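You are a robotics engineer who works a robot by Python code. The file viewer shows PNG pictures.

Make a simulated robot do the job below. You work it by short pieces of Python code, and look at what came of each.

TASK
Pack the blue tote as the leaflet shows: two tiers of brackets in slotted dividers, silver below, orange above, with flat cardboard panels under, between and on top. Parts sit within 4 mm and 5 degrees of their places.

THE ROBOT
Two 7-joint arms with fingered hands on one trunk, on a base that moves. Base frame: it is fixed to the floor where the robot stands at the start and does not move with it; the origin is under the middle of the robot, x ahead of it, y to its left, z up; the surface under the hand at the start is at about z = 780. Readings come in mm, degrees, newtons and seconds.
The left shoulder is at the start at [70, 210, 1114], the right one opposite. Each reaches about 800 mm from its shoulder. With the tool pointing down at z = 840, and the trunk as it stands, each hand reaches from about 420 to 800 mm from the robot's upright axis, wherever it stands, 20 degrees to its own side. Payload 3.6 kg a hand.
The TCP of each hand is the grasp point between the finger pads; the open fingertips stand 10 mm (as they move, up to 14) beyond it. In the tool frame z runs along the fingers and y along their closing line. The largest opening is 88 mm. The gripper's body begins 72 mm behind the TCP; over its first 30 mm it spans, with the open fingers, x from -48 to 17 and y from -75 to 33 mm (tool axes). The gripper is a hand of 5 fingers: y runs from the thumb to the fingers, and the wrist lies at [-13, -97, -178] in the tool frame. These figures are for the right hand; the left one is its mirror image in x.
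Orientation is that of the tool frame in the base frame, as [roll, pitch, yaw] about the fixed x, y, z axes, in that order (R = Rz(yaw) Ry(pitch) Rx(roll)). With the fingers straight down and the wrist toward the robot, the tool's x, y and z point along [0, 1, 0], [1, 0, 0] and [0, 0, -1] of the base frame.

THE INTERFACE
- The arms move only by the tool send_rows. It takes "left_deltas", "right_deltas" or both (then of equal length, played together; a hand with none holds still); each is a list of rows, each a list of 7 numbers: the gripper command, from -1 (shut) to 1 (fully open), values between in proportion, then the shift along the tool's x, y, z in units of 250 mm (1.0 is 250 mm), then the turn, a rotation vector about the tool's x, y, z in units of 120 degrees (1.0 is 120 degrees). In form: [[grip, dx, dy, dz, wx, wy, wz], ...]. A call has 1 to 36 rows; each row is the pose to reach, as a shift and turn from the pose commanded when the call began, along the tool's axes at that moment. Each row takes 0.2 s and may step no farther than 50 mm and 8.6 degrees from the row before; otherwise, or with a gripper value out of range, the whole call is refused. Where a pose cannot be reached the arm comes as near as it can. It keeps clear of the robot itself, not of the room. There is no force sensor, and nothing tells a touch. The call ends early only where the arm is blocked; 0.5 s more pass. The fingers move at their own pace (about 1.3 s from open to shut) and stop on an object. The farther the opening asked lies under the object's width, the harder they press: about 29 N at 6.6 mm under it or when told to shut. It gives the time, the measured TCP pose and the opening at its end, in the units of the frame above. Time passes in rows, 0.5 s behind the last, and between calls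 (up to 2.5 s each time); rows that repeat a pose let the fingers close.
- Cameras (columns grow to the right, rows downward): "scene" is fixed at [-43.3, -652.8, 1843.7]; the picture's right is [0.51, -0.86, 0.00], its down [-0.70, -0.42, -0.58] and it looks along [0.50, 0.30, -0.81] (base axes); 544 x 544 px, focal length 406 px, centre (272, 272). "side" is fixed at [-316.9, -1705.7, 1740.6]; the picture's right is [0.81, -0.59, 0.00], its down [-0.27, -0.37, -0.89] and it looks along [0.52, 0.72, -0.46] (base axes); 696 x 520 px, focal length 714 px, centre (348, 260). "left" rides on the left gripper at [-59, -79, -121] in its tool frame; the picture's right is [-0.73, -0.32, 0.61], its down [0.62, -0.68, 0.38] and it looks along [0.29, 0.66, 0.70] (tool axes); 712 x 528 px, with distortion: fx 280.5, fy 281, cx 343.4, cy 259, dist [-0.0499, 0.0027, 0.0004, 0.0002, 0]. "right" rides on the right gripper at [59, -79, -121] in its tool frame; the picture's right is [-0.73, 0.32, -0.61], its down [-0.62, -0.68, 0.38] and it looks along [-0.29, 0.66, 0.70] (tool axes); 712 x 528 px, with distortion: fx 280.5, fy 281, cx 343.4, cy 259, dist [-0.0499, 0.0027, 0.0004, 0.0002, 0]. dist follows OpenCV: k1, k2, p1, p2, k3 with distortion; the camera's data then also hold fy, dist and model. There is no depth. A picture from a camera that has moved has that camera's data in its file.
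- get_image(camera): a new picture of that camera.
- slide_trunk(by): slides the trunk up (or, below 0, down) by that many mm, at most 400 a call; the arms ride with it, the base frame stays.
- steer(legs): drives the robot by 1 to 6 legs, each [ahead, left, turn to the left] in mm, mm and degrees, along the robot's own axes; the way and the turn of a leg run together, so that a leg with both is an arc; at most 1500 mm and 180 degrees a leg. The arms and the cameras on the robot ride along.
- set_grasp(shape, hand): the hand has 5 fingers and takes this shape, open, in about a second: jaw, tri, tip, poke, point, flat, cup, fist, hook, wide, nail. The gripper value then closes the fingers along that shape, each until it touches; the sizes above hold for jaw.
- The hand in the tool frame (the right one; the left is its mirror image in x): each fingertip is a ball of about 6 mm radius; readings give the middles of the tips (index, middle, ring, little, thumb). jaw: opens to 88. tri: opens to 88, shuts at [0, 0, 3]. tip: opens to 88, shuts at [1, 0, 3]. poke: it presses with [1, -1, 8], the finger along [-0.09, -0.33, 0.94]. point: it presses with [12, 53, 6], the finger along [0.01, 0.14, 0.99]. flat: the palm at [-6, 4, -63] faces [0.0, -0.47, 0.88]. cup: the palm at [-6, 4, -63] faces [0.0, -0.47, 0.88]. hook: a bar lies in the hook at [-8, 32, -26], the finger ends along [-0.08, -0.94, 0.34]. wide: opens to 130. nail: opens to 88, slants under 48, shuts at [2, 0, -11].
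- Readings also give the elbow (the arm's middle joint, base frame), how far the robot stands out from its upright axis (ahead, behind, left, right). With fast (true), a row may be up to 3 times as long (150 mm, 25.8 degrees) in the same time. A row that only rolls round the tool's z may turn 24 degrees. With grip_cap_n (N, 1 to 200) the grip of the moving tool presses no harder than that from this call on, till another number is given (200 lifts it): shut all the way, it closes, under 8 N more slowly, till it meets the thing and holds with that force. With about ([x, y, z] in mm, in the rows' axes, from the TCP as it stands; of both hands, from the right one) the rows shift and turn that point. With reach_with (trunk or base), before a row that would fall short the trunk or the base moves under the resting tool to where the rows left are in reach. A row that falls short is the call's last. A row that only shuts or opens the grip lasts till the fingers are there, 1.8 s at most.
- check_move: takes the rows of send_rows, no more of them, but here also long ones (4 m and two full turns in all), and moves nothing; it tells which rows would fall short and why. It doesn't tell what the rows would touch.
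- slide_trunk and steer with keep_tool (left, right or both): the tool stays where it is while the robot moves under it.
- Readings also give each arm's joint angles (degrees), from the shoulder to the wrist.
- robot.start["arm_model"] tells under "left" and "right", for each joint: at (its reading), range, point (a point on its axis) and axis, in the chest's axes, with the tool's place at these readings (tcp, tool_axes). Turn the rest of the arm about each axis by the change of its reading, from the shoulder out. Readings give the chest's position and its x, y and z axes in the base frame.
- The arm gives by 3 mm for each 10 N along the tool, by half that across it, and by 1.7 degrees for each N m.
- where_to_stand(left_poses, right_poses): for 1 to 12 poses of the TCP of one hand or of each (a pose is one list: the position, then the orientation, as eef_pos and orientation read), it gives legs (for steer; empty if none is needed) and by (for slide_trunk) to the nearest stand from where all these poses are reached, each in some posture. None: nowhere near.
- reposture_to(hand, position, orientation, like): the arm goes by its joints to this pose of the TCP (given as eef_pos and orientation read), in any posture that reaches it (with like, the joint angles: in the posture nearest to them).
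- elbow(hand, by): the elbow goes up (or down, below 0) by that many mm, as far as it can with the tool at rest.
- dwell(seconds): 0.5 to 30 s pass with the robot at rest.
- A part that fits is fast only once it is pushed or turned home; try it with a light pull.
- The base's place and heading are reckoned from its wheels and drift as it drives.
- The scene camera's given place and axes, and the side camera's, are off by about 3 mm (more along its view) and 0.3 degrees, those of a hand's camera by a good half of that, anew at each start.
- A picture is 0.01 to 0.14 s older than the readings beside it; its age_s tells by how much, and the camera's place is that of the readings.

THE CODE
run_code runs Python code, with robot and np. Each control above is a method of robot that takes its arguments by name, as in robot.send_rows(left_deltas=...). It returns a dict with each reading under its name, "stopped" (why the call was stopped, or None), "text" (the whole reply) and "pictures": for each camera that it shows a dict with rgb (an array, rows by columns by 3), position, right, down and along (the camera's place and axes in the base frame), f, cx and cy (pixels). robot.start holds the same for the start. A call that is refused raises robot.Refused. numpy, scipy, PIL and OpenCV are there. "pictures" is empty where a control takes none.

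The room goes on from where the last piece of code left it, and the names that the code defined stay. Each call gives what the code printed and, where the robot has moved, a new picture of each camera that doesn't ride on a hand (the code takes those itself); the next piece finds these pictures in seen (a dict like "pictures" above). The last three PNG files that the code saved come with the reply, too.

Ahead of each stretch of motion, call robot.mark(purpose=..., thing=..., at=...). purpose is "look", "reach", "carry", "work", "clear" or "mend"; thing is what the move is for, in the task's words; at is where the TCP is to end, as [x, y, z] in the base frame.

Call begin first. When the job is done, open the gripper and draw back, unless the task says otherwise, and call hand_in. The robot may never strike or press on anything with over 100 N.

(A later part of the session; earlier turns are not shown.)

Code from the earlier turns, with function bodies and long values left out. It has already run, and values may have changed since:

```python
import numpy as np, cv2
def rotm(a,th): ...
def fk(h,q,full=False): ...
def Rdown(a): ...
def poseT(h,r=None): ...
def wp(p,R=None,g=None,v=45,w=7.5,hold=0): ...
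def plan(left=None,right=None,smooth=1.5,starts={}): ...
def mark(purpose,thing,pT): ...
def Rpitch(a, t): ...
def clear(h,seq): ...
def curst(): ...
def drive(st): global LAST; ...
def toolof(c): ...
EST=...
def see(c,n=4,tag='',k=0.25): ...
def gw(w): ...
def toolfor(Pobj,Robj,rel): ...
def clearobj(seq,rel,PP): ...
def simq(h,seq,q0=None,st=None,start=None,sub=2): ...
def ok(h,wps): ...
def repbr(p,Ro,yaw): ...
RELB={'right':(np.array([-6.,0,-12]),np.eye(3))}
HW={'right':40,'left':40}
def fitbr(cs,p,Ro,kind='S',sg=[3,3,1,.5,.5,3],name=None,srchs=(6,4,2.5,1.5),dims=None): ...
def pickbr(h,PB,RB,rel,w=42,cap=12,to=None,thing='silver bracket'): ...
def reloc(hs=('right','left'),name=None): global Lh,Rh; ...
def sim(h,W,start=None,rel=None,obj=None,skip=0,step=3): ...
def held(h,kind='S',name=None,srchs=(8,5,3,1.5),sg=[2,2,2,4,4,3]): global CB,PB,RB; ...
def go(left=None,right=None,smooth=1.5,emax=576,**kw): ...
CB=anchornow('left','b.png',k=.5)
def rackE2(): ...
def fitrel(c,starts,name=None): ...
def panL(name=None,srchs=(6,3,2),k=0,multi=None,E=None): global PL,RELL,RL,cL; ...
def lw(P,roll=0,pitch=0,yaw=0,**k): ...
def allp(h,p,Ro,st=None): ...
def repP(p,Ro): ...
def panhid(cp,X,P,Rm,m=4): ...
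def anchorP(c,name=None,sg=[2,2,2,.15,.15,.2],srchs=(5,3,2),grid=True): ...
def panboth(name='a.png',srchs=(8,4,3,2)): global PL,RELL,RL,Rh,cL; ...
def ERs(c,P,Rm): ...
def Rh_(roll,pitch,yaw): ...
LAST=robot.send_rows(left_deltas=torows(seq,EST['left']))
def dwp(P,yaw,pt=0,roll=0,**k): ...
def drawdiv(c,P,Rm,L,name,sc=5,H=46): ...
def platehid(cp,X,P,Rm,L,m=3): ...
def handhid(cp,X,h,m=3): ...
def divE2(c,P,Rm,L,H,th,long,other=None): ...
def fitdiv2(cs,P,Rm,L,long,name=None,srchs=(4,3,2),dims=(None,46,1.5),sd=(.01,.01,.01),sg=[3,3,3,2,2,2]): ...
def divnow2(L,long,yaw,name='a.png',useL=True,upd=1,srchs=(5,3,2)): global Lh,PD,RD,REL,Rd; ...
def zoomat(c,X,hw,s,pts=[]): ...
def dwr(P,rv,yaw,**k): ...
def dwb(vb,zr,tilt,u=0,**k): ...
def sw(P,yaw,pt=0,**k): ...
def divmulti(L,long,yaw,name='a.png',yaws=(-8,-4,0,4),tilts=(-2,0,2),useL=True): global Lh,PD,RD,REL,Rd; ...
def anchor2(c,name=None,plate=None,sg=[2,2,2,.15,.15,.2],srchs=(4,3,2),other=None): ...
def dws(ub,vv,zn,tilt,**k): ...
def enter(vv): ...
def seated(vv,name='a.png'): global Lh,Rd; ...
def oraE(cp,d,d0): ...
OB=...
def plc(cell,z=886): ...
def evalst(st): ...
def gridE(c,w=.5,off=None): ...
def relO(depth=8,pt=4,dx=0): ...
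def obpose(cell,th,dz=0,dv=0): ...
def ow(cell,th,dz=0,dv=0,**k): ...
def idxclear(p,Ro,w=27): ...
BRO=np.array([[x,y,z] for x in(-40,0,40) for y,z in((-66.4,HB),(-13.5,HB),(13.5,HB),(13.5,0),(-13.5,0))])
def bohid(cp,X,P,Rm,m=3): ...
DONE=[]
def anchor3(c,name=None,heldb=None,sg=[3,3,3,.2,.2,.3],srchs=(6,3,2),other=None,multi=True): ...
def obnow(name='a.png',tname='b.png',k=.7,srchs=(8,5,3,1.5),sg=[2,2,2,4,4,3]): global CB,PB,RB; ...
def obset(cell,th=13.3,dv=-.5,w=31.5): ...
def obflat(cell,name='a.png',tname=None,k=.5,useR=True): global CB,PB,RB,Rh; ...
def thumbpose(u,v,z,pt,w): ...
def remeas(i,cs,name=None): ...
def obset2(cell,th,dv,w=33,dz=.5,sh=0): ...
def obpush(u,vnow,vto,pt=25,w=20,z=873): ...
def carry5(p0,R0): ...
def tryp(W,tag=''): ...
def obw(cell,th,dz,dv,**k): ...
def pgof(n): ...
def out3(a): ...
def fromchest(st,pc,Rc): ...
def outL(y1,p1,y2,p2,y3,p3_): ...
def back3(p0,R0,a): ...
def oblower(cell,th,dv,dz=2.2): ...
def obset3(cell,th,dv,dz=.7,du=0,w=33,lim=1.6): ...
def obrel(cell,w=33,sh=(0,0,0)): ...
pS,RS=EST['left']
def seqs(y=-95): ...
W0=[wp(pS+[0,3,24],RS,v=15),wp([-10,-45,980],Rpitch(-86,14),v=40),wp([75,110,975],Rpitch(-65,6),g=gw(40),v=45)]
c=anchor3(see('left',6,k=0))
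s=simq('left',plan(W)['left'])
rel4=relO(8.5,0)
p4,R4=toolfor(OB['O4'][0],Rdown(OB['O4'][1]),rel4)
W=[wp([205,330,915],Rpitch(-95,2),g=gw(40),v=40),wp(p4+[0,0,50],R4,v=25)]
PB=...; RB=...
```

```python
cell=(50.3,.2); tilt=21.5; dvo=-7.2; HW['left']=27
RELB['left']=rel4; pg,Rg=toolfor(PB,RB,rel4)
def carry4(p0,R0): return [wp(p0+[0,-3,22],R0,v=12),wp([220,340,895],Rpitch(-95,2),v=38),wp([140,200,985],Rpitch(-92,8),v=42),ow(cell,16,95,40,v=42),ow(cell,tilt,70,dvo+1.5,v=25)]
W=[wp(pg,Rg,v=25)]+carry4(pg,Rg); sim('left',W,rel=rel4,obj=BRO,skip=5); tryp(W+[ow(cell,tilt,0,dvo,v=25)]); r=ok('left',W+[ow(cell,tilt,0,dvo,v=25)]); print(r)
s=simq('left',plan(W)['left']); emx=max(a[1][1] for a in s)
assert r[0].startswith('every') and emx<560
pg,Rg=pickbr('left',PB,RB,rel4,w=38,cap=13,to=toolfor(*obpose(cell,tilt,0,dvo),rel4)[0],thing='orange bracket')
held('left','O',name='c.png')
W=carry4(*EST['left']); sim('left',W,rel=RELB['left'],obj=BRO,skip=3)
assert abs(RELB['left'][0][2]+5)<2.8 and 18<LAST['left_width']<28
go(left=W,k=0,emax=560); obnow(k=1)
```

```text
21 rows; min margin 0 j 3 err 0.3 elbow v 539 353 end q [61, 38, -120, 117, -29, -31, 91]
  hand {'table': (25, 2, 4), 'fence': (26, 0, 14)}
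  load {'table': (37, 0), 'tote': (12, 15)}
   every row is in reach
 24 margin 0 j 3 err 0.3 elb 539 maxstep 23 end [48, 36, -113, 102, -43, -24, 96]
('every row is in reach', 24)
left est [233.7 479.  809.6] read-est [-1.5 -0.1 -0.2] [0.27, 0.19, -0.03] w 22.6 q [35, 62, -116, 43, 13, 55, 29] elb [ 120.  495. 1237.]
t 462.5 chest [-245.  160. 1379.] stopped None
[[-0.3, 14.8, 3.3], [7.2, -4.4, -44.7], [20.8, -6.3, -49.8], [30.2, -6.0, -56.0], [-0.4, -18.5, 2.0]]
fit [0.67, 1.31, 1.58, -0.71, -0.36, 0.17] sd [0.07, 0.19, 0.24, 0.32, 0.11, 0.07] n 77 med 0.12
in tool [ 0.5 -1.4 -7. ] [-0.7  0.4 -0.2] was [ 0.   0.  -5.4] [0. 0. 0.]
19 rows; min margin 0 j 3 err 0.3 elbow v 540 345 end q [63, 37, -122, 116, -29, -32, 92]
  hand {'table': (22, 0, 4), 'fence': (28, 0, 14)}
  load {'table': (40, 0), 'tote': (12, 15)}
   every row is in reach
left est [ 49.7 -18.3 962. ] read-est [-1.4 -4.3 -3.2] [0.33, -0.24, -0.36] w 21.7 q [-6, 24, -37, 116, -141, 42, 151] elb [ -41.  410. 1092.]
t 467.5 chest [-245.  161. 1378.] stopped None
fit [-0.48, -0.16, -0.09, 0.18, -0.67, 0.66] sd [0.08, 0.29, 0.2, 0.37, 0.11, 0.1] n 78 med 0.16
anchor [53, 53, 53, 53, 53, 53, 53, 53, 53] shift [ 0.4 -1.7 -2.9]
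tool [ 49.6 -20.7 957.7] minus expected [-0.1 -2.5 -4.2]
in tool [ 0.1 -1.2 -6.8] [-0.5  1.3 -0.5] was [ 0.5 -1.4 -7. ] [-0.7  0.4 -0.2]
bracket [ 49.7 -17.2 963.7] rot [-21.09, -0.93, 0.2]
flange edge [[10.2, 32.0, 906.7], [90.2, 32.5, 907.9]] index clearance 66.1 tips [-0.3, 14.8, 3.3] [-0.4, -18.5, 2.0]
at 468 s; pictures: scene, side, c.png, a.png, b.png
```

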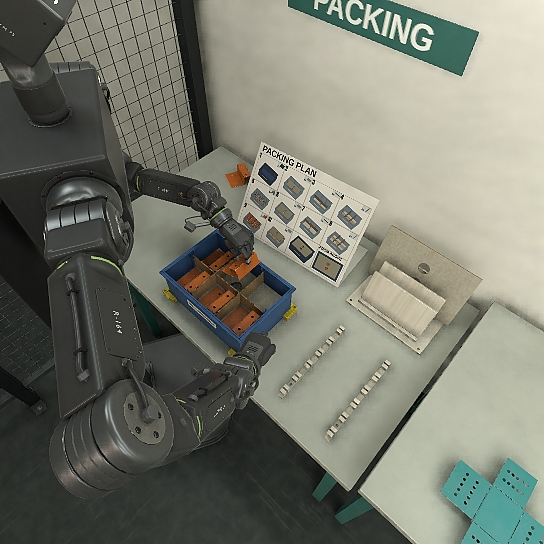

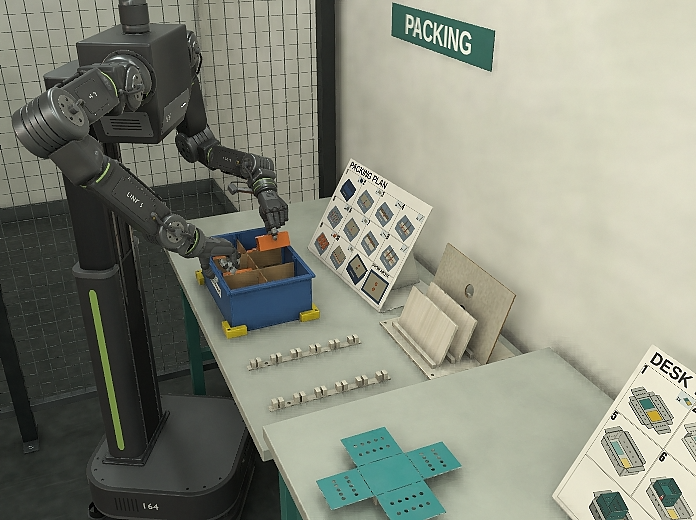

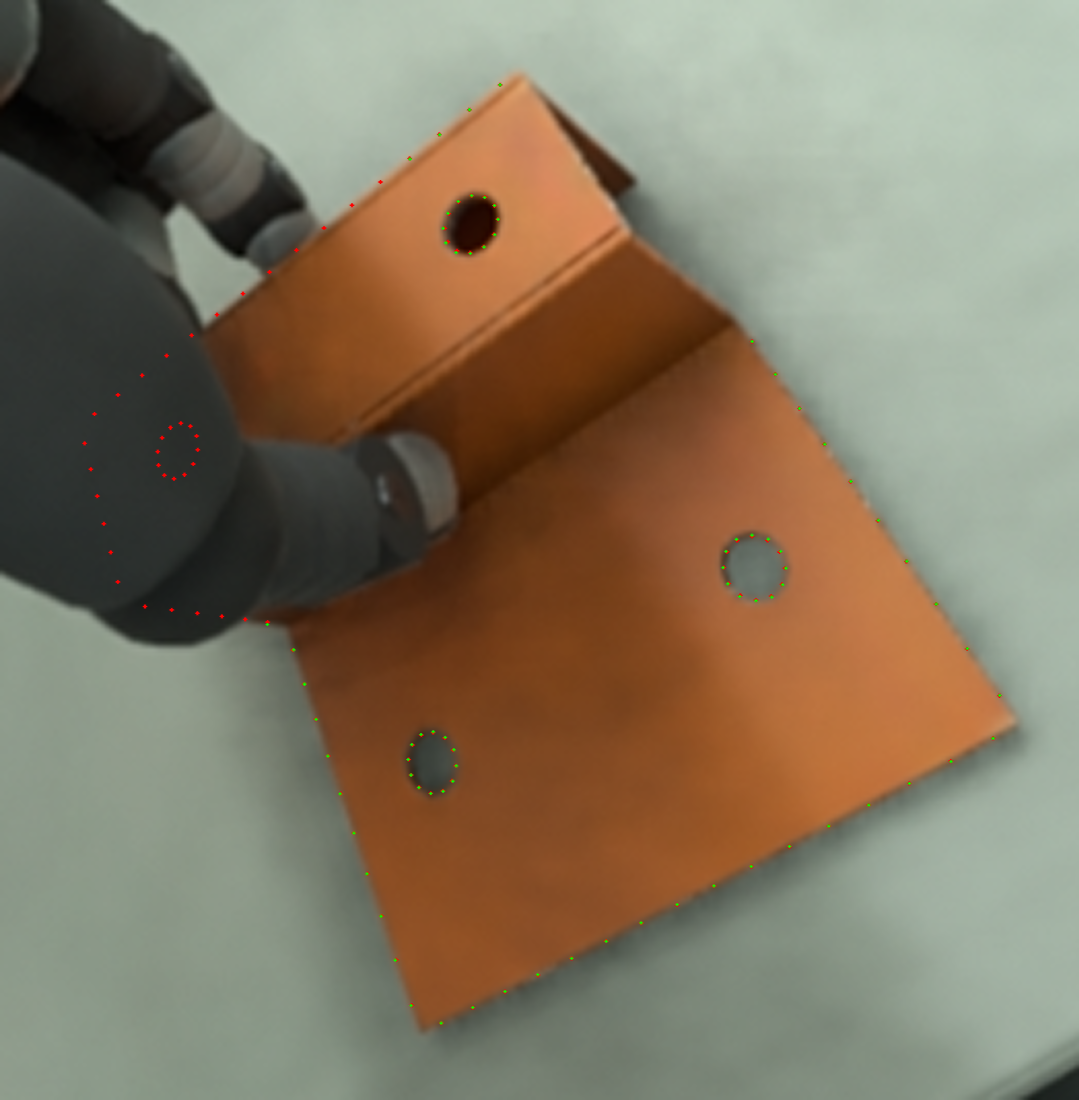

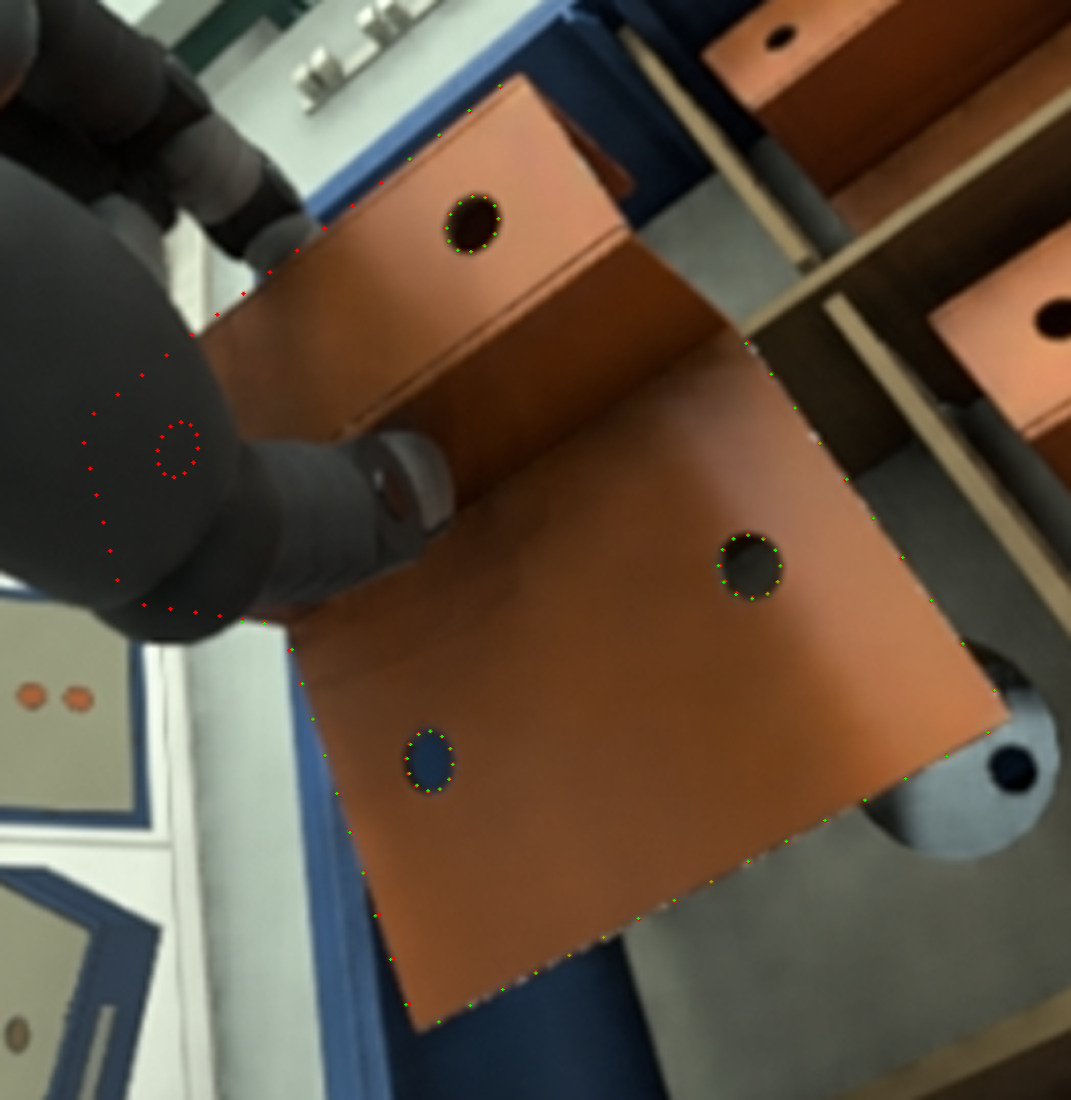

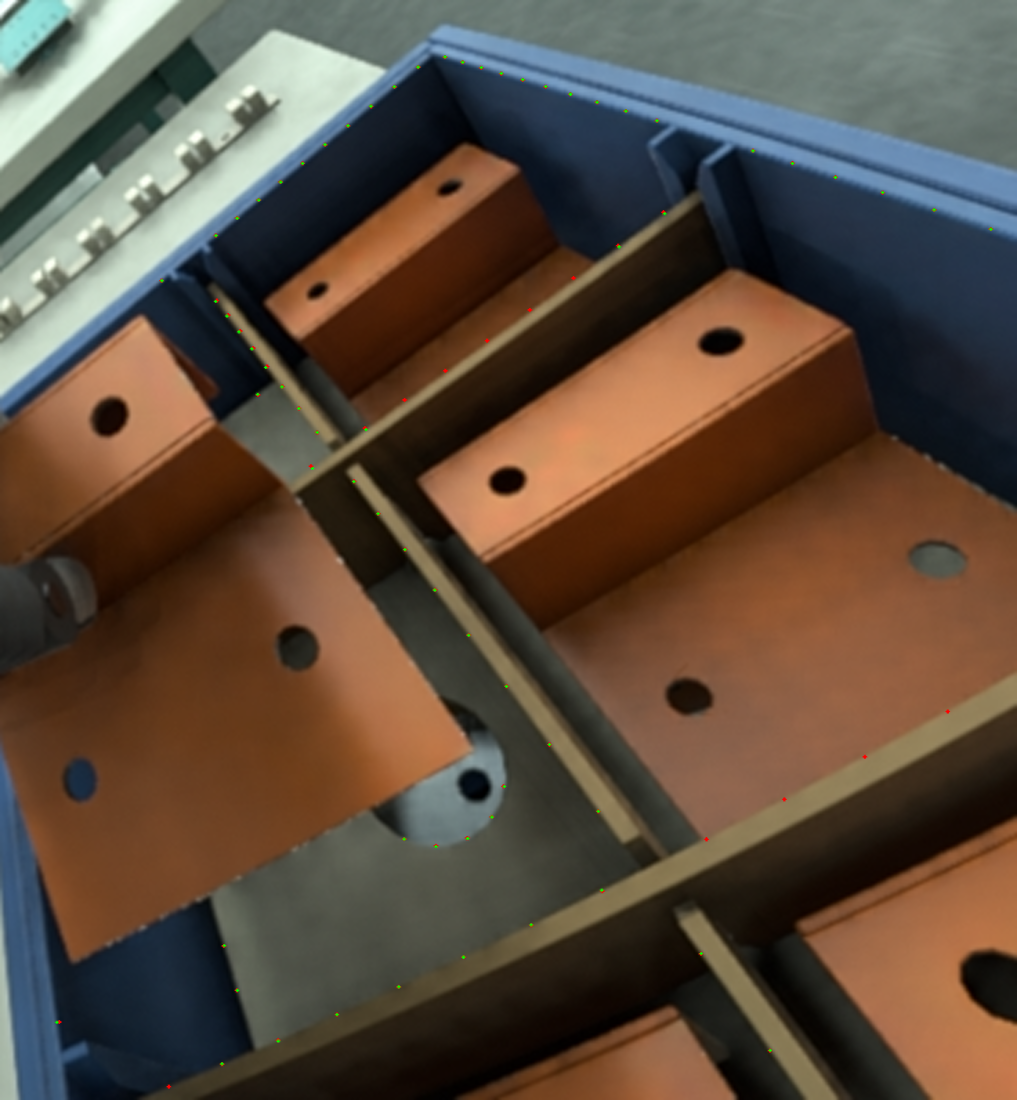

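```python
for i in (2,3): DONE[i]=remeas(i,[CB])
tryp([ow(cell,tilt,0,dvo,v=15)])
oblower(cell,tilt,dvo)
```

```text
fit [0.09, 0.57, -0.36, -0.12] sd [0.06, 0.1, 0.07, 0.15] n 89 med 0.19
placed 2 [-48.6   0.3 842.4] -1.34
fit [0.26, 0.97, -0.22, 0.31] sd [0.17, 0.51, 0.24, 0.37] n 56 med 0.17
placed 3 [-50.  -97.2 842.7] 0.17
 6 margin 21 j 7 err 0.1 elb 408 maxstep 3 end [-3, 24, -42, 101, -131, 30, 141]
index clearance on the way 6.2 {}
left est [ 50.1 -19.6 894.3] read-est [-0.9  1.3  1.9] [-0.08, 0.0, 0.4] w 21.2 q [-7, 22, -38, 102, -131, 33, 138] elb [ -43.  402. 1088.]
t 469.5 chest [-245.  160. 1381.] stopped None
fit [0.28, 0.08, -0.25, -0.38, -0.96, -1.06] sd [0.1, 0.31, 0.21, 0.35, 0.11, 0.17] n 57 med 0.15
anchor [60, 57, 60, 60, 57, 60, 57, 60, 60] shift [-0.5  1.3  0.6]
tool [ 49.3 -18.2 895.7] minus expected [-0.8  1.4  1.4]
in tool [ 0.3 -1.4 -6.6] [-0.9  1.8  0.8] was [ 0.1 -1.2 -6.8] [-0.5  1.3 -0.5]
bracket [ 49.8 -14.5 901.4] rot [-22.11, -0.75, -0.95]
flange edge [[11.4, 34.5, 843.5], [91.4, 33.4, 844.8]] index clearance 8.3 tips [-0.3, 14.8, 3.3] [-0.4, -18.5, 2.0]
at 469 s; pictures: scene, side, a.png, b.png
```

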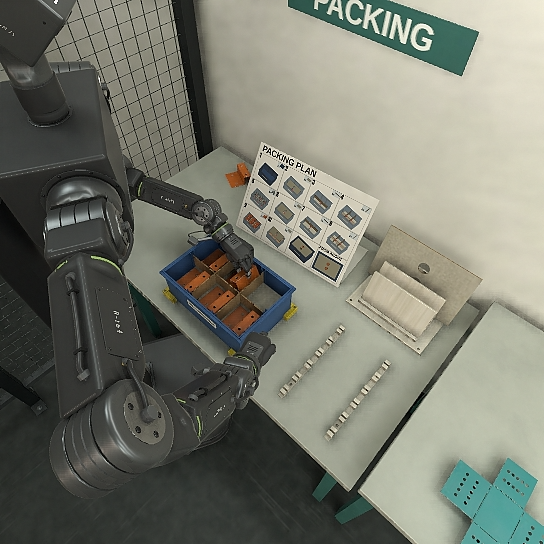

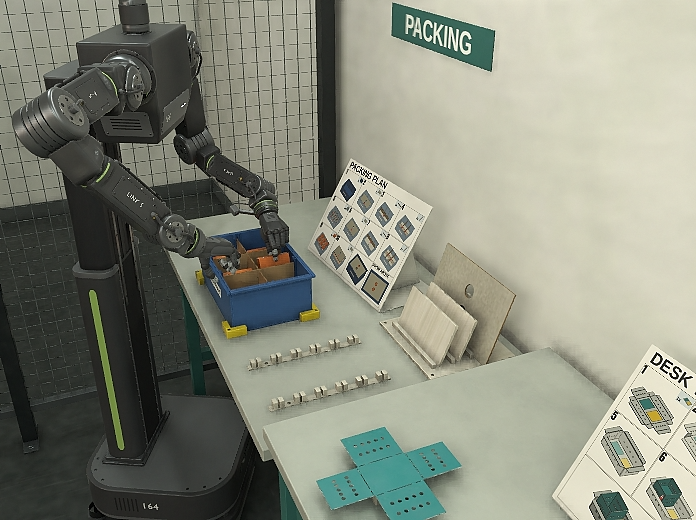

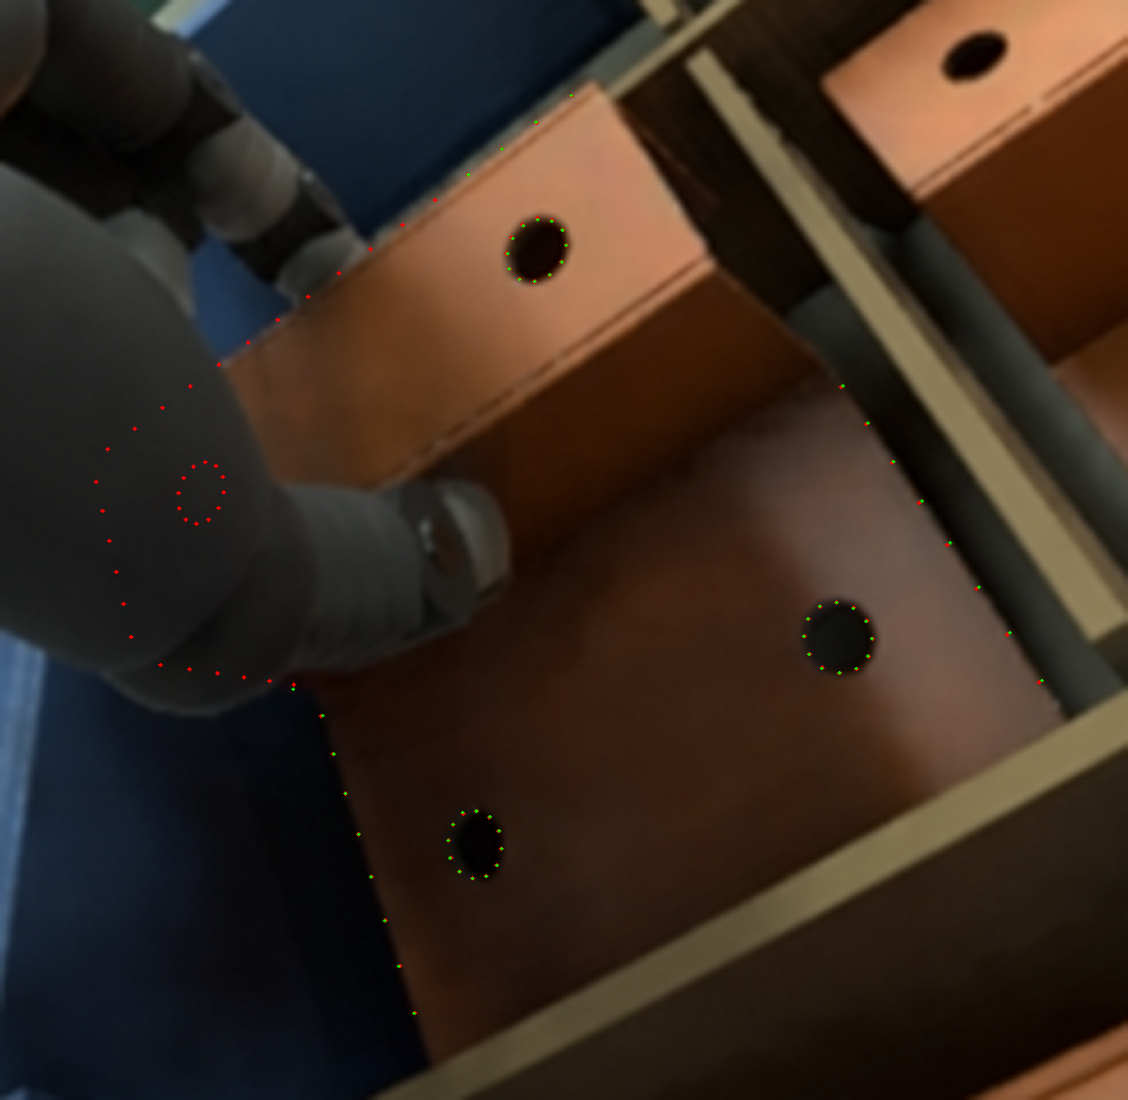

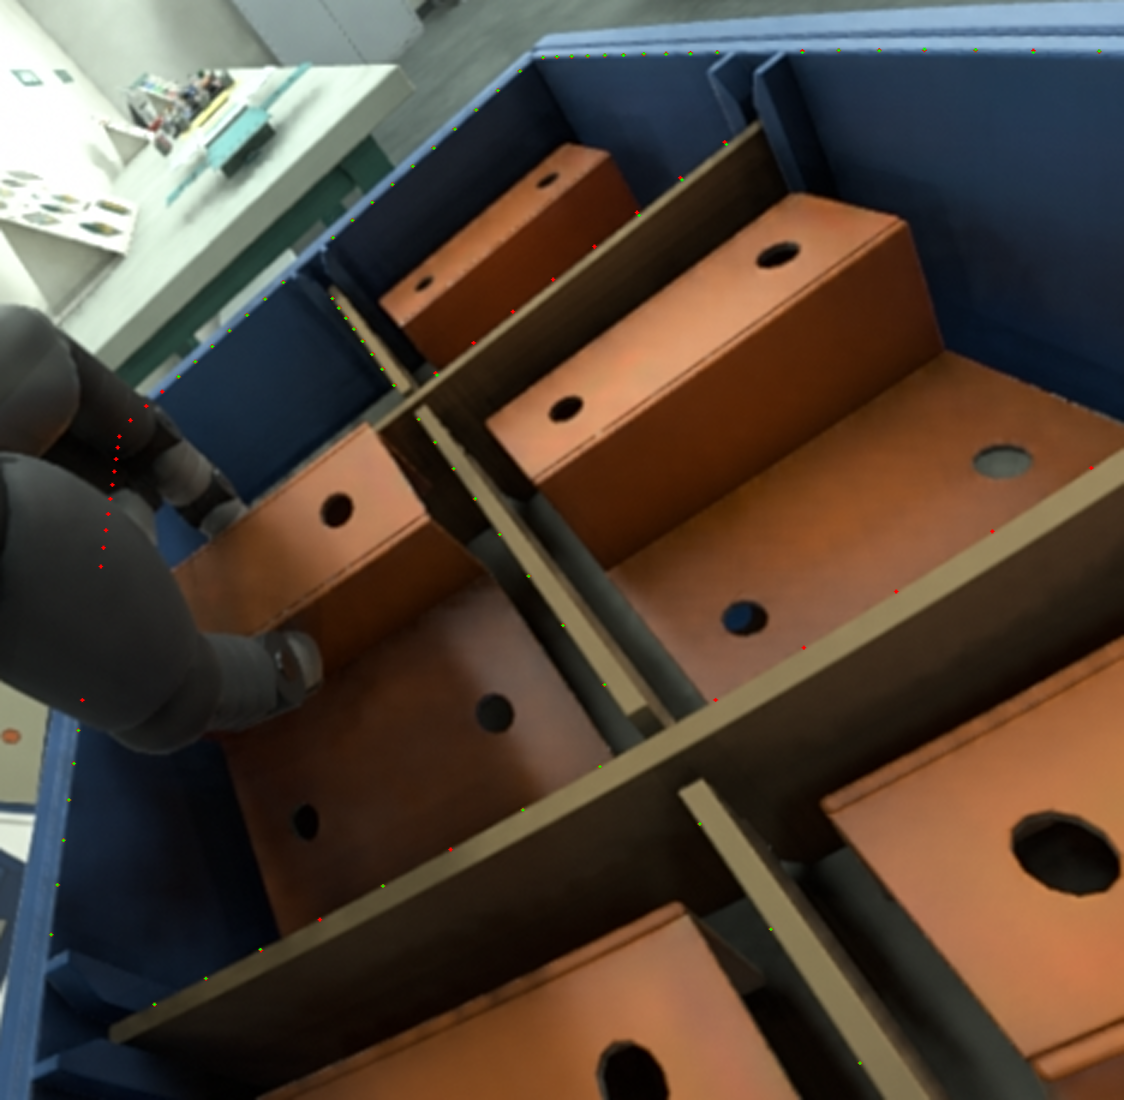

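```python
obset3(cell,tilt,-7.4)
```

```text
fit [-0.08, 0.19, 0.11, -0.15, -0.07, -0.04] sd [0.1, 0.32, 0.22, 0.37, 0.12, 0.19] n 57 med 0.16
anchor [61, 57, 61, 61, 57, 58, 57, 61, 61] shift [1.1 0.2 0.4]
tool [ 50.3 -20.3 893.9] minus expected [ 0.6 -0.5  0.9]
in tool [ 0.3 -1.5 -6.8] [-1.   1.8  0.9] was [ 0.3 -1.4 -6.6] [-0.9  1.8  0.8]
bracket [ 50.8 -16.5 899.7] rot [-21.71, 0.15, -0.32]
flange edge [[11.0, 32.6, 842.8], [91.0, 32.1, 842.7]] index clearance 5.3 tips [-0.3, 14.8, 3.3] [-0.4, -18.5, 2.0]
edge off [ 0.7 -0.5  0.6] yaw -0.3
index clearance open 4.4
anchor [68, 71, 68, 70, 71, 70, 71, 68, 68] shift [-0.2 -2.1  0. ]
fit [-0.09, 0.96, 0.29, 0.37] sd [0.09, 0.12, 0.11, 0.12] n 58 med 0.13
CENTRE [ 51.1   0.2 841.7] yaw 0.29
at 472 s; pictures: scene, side, b.png, a.png
```

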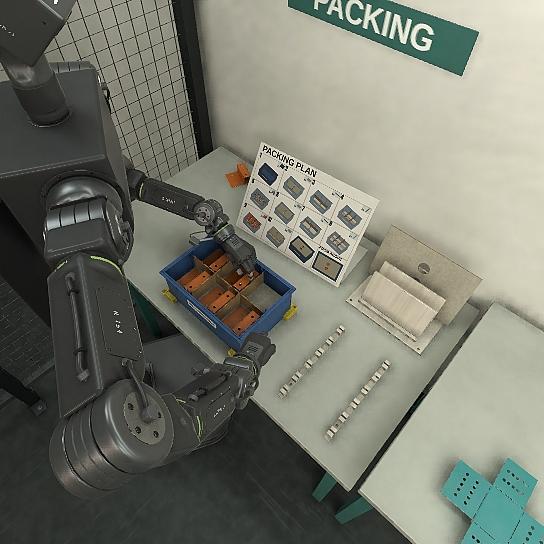

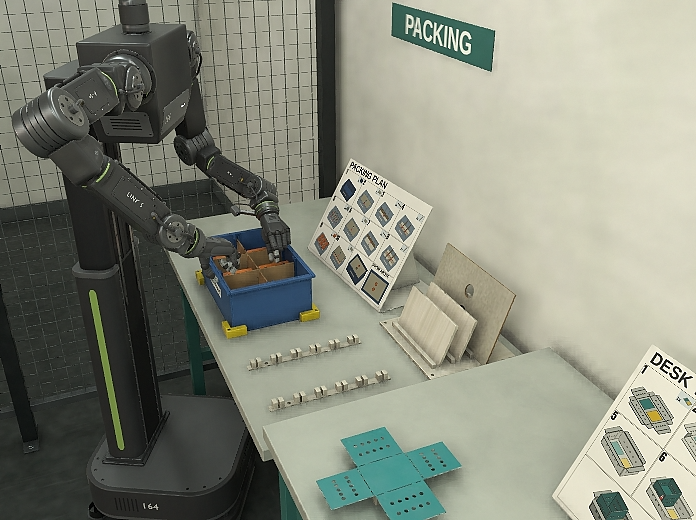

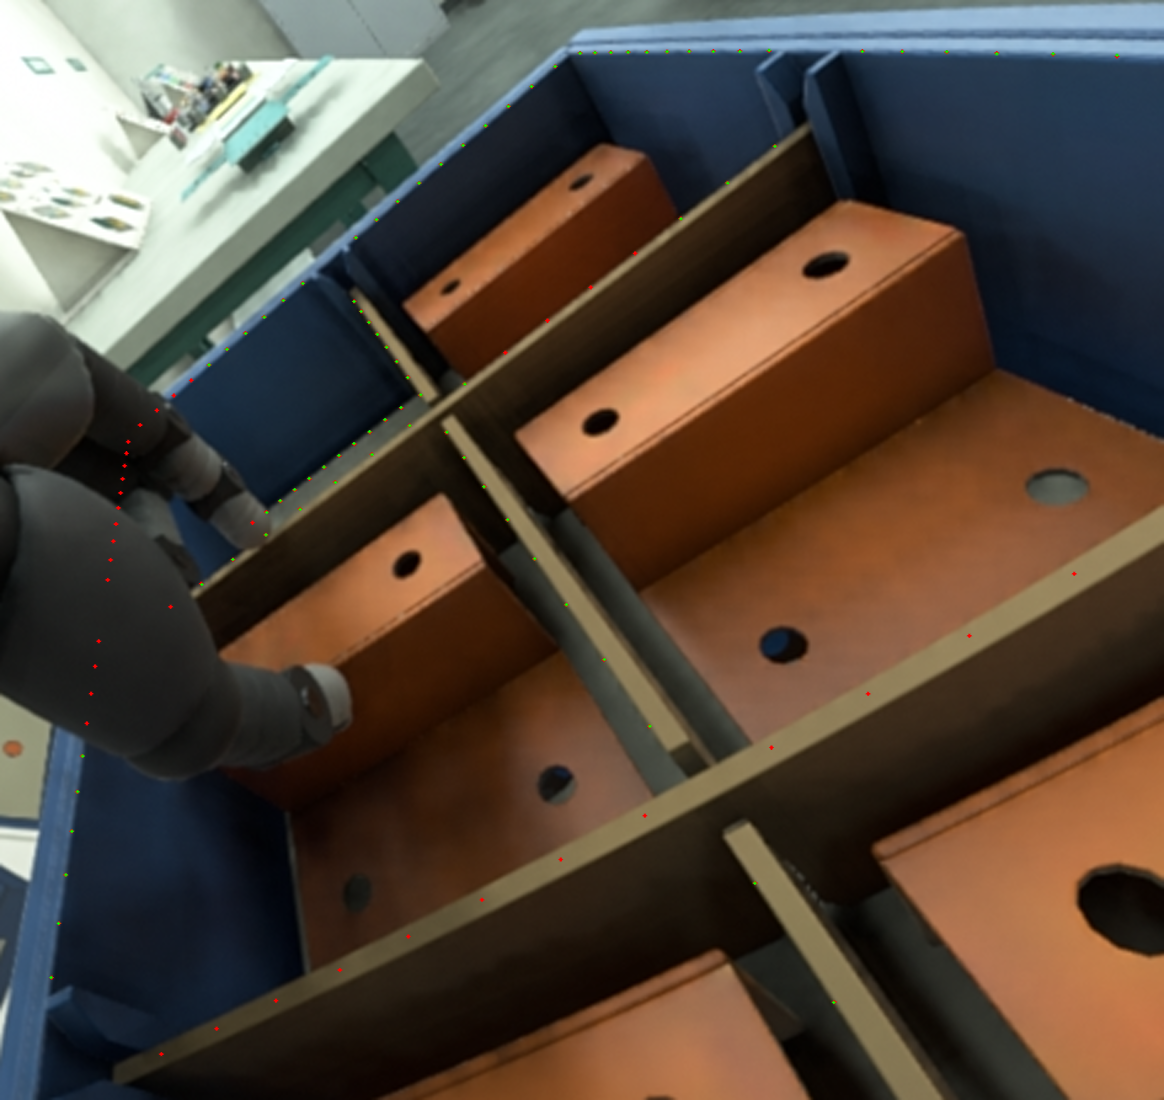

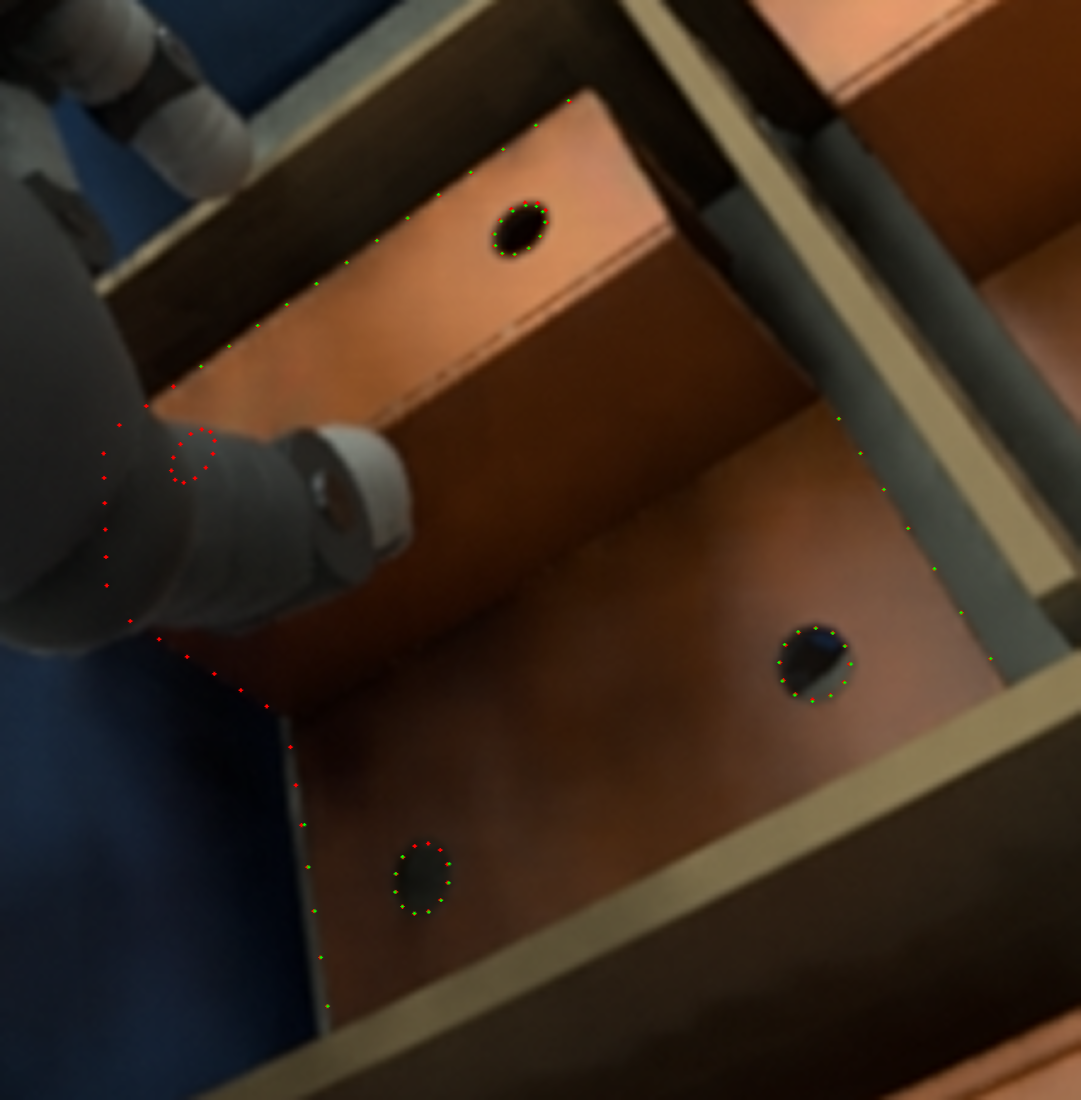

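```python
DONE.append((PB.copy(),RB.copy()))
pS,RS=EST['left']; HW['left']=40; cell=(50.3,-99.7); tilt=22.5; dvo=-7.5
p6,R6=toolfor(OB['O6'][0],Rdown(OB['O6'][1]),relO(8.5)); RELB['left']=relO(8.5)
def out6(a): return [wp(pS+[0,3,24],RS,v=15),wp(pS+[20,40,75],Rpitch(-88,14),g=gw(40),v=35),wp([a[0],a[1],965],Rpitch(a[2],5)),wp([340,355,905],Rpitch(a[3],4)),wp(p6+[0,0,50],R6,v=28)]
def back6(p0,R0,a): return [wp(p0+[-2,0,22],R0,v=12),wp([320,350,895],Rpitch(a[3],4),v=38),wp([a[0]-20,a[1]-30,990],Rpitch(a[2],6),v=42),ow(cell,17,98,55,v=42),ow(cell,tilt,70,dvo+1.5,v=25)]
for a in [(180,230,-80,-50),(190,240,-88,-60),(180,230,-65,-40)]:
    W=out6(a)+[wp(p6,R6,v=25)]; Wb=back6(p6,R6,a)+[ow(cell,tilt,0,dvo,v=25)]
    print(a); sim('left',W); tryp(W+Wb); print(ok('left',W+Wb), {k:v for k,v in clearobj(plan(Wb,starts={'left':(p6,R6)})['left'][3:-4],relO(),BRO).items() if v[0]<60})
    s=simq('left',plan(W+Wb)['left']); print([int(x[1][1]) for x in s])
```

```text
(180, 230, -80, -50)
21 rows; min margin 18 j 7 err 0.3 elbow v 560 397 end q [18, 35, -7, 33, -97, 27, 122]
  hand {'table': (18, 20, 0), 'wall': (24, 20, 8), 'tote': (28, 0, 8)}
   every row is in reach
 44 margin 13 j 7 err 0.2 elb 564 maxstep 12 end [7, 12, -49, 86, -132, 22, 141]
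('every row is in reach', 44) {'table': (45, 0), 'tote': (14, 17)}
[397, 401, 409, 420, 443, 473, 502, 528, 549, 560, 560, 555, 547, 536, 521, 504, 484, 461, 439, 420, 422, 443, 475, 505, 529, 545, 554, 561, 564, 564, 558, 541, 516, 489, 459, 429, 398, 370, 351, 336, 328, 326, 324, 322]
(190, 240, -88, -60)
22 rows; min margin 19 j 7 err 0.1 elbow v 560 397 end q [18, 36, -10, 33, -94, 26, 122]
  hand {'table': (18, 21, 0), 'wall': (24, 21, 8), 'tote': (28, 0, 8)}
   every row is in reach
 46 margin 15 j 7 err 0.2 elb 564 maxstep 10 end [7, 13, -49, 86, -132, 22, 142]
('every row is in reach', 46) {'leaf': (57, 7), 'table': (39, 0), 'tote': (14, 18)}
[397, 401, 409, 421, 444, 475, 503, 528, 547, 559, 559, 554, 545, 533, 520, 508, 496, 480, 462, 440, 422, 428, 448, 472, 494, 512, 528, 542, 552, 560, 564, 564, 558, 541, 518, 491, 462, 431, 399, 371, 352, 336, 329, 327, 324, 322]
(180, 230, -65, -40)
21 rows; min margin 11 j 7 err 0.3 elbow v 550 397 end q [18, 34, -3, 33, -101, 28, 121]
  hand {'table': (18, 20, 0), 'wall': (24, 20, 8), 'tote': (28, 0, 8)}
   every row is in reach
 44 margin 2 j 7 err 0.2 elb 552 maxstep 13 end [7, 13, -49, 86, -133, 22, 142]
('every row is in reach', 44) {'table': (45, 0), 'tote': (14, 17)}
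[397, 401, 409, 420, 442, 470, 496, 519, 539, 549, 550, 547, 540, 531, 517, 498, 477, 455, 434, 416, 418, 439, 471, 501, 525, 539, 546, 550, 552, 551, 545, 529, 507, 482, 455, 427, 397, 371, 352, 337, 329, 327, 324, 323]
at 472 s; pictures: scene, side
```

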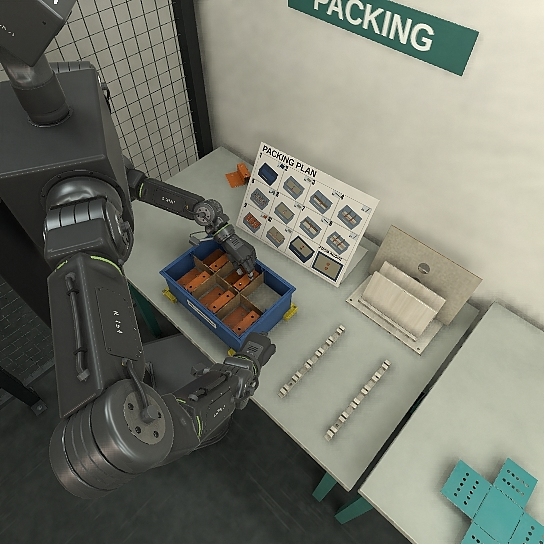

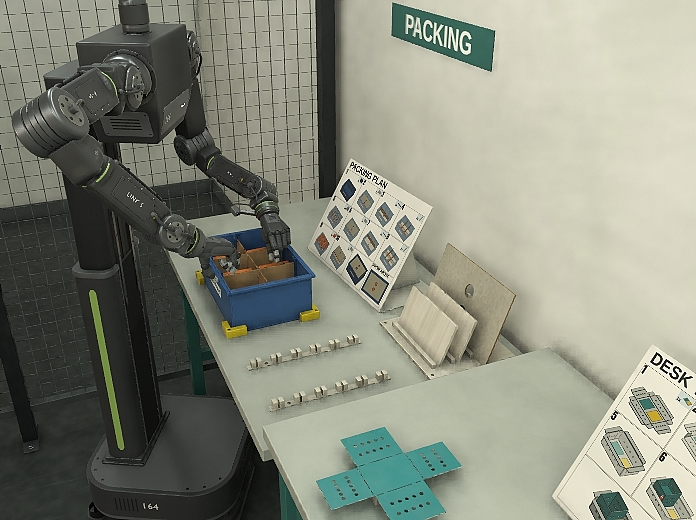

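```python
def worst(seq):
    st=curst(); Rz=rotm([0,0,1],np.radians(st[2])); o=[]
    _,_,pts,_=fk('left',np.array(LAST['left_joint angles'],float),True); S=Rz@pts[1]+[st[0],st[1],st[3]]; a=np.linalg.norm(pts[3]-pts[1]); b=np.linalg.norm(pts[5]-pts[3])
    for p,Ro,g in seq:
        Wr=p+Ro@[13,-97,-178]; d=Wr-S; L=np.linalg.norm(d); n=d/L; x=(L*L+a*a-b*b)/(2*L); r=np.sqrt(max(a*a-x*x,0)); o.append(int(S[1]+x*n[1]+r*np.sqrt(1-n[1]**2)))
    return o
def out6(a): return [wp(pS+[0,3,24],RS,v=15),wp(pS+[35,30,70],Rpitch(-86,12),g=gw(40),v=35),wp([a[0],a[1],a[4]],Rpitch(a[2],0)),wp([a[5],a[6],885],Rpitch(a[3],2)),wp(p6+[0,0,50],R6,v=28)]
def back6(p0,R0,a): return [wp(p0+[-2,0,22],R0,v=12),wp([a[5]-10,a[6]+5,880],Rpitch(a[3],2),v=38),wp([a[0]-5,a[1]-10,a[4]+25],Rpitch(a[2],2),v=42),ow(cell,15,98,50,v=42),ow(cell,tilt,70,dvo+1.5,v=25)]
for a in [(180,230,-70,-45,965,340,355),(215,190,-70,-45,950,320,320),(225,210,-65,-45,930,320,320),(230,200,-60,-45,940,330,315)]:
    W=out6(a)+[wp(p6,R6,v=25)]; Wb=back6(p6,R6,a)+[ow(cell,tilt,0,dvo,v=25)]
    print(a); tryp(W+Wb); print('  ',ok('left',W+Wb),{k:v for k,v in clear('left',plan(W+Wb)['left']).items() if v[0]<70}, {k:v for k,v in clearobj(plan(Wb,starts={'left':(p6,R6)})['left'][3:-4],relO(),BRO).items() if v[0]<70})
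    print('   worst elbow',max(worst(plan(W+Wb)['left'])))
```

```text
(180, 230, -70, -45, 965, 340, 355)
 44 margin 7 j 7 err 0.2 elb 553 maxstep 12 end [6, 12, -48, 86, -132, 23, 140]
   ('every row is in reach', 44) {'leaf': (54, 11, 4), 'table': (27, 19, 0), 'wall': (24, 18, 8), 'tote': (1, 43, 4)} {'leaf': (68, 6), 'table': (42, 0), 'tote': (14, 17)}
   worst elbow 572
(215, 190, -70, -45, 950, 320, 320)
 43 margin 10 j 7 err 0.2 elb 518 maxstep 12 end [6, 12, -47, 86, -131, 23, 139]
   ('every row is in reach', 43) {'leaf': (19, 10, 8), 'table': (25, 19, 0), 'wall': (24, 18, 8), 'tote': (1, 42, 4)} {'leaf': (32, 6), 'table': (38, 0), 'tote': (14, 16)}
   worst elbow 549
(225, 210, -65, -45, 930, 320, 320)
 42 margin 9 j 7 err 0.2 elb 518 maxstep 12 end [6, 12, -47, 86, -131, 23, 139]
   ('every row is in reach', 42) {'leaf': (17, 10, 4), 'table': (26, 19, 0), 'wall': (24, 17, 8), 'tote': (1, 41, 4)} {'leaf': (31, 6), 'table': (38, 0), 'tote': (14, 16)}
   worst elbow 548
(230, 200, -60, -45, 940, 330, 315)
 42 margin 4 j 7 err 0.2 elb 509 maxstep 12 end [6, 12, -48, 86, -132, 23, 140]
   ('every row is in reach', 42) {'leaf': (9, 10, 4), 'table': (27, 19, 0), 'wall': (24, 17, 8), 'tote': (1, 41, 4)} {'leaf': (29, 5), 'table': (39, 0), 'tote': (14, 16)}
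   worst elbow 545
at 472 s; pictures: scene, side
```

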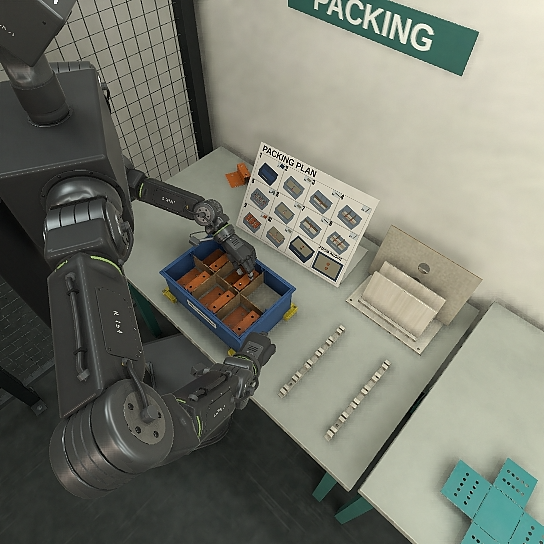

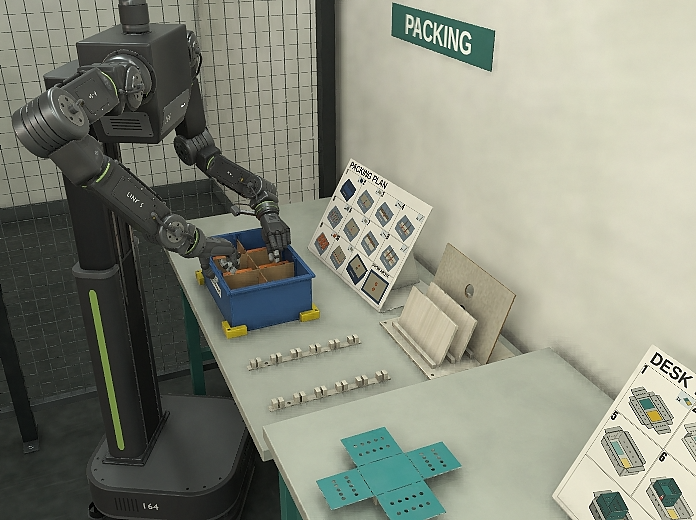

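```python
a6=(190,226,-73,-45,958,335,349)
W=out6(a6); pl=plan(W)['left']; print(max(worst(pl)),{k:v for k,v in clear('left',pl).items() if v[0]<70},min(idxclear(p,Ro,(g+1)*44) for p,Ro,g in pl))
mark('reach','orange bracket',p6)
go(left=W)
PB,RB=fitbr([see('left',4,k=.5)],OB['O6'][0].copy(),Rdown(OB['O6'][1]),'O',sg=[5,5,2,.4,.4,4],name='a.png',srchs=(14,9,6,4,2.5,1.5)); repbr(PB,RB,-27)
```

```text
561 {'leaf': (47, 11, 4), 'table': (68, 18, 0), 'wall': (24, 18, 8), 'tote': (28, 0, 8)} 8.7
left est [427.  368.  859.9] read-est [-4.1  4.   1.5] [0.18, 0.13, 0.33] w 38.1 q [7, 35, 7, 58, -122, 37, 145] elb [  57.  441. 1133.]
t 476.6 chest [-244.  161. 1380.] stopped None
fit [3.14, -0.65, 0.63, -0.06, -0.11, 1.72] sd [0.12, 0.07, 0.18, 0.15, 0.22, 0.09] n 85 med 0.06
bracket [430.1 367.4 815.9] rot [-0.06, -0.11, 1.72]
at 477 s; pictures: scene, side, a.png
```

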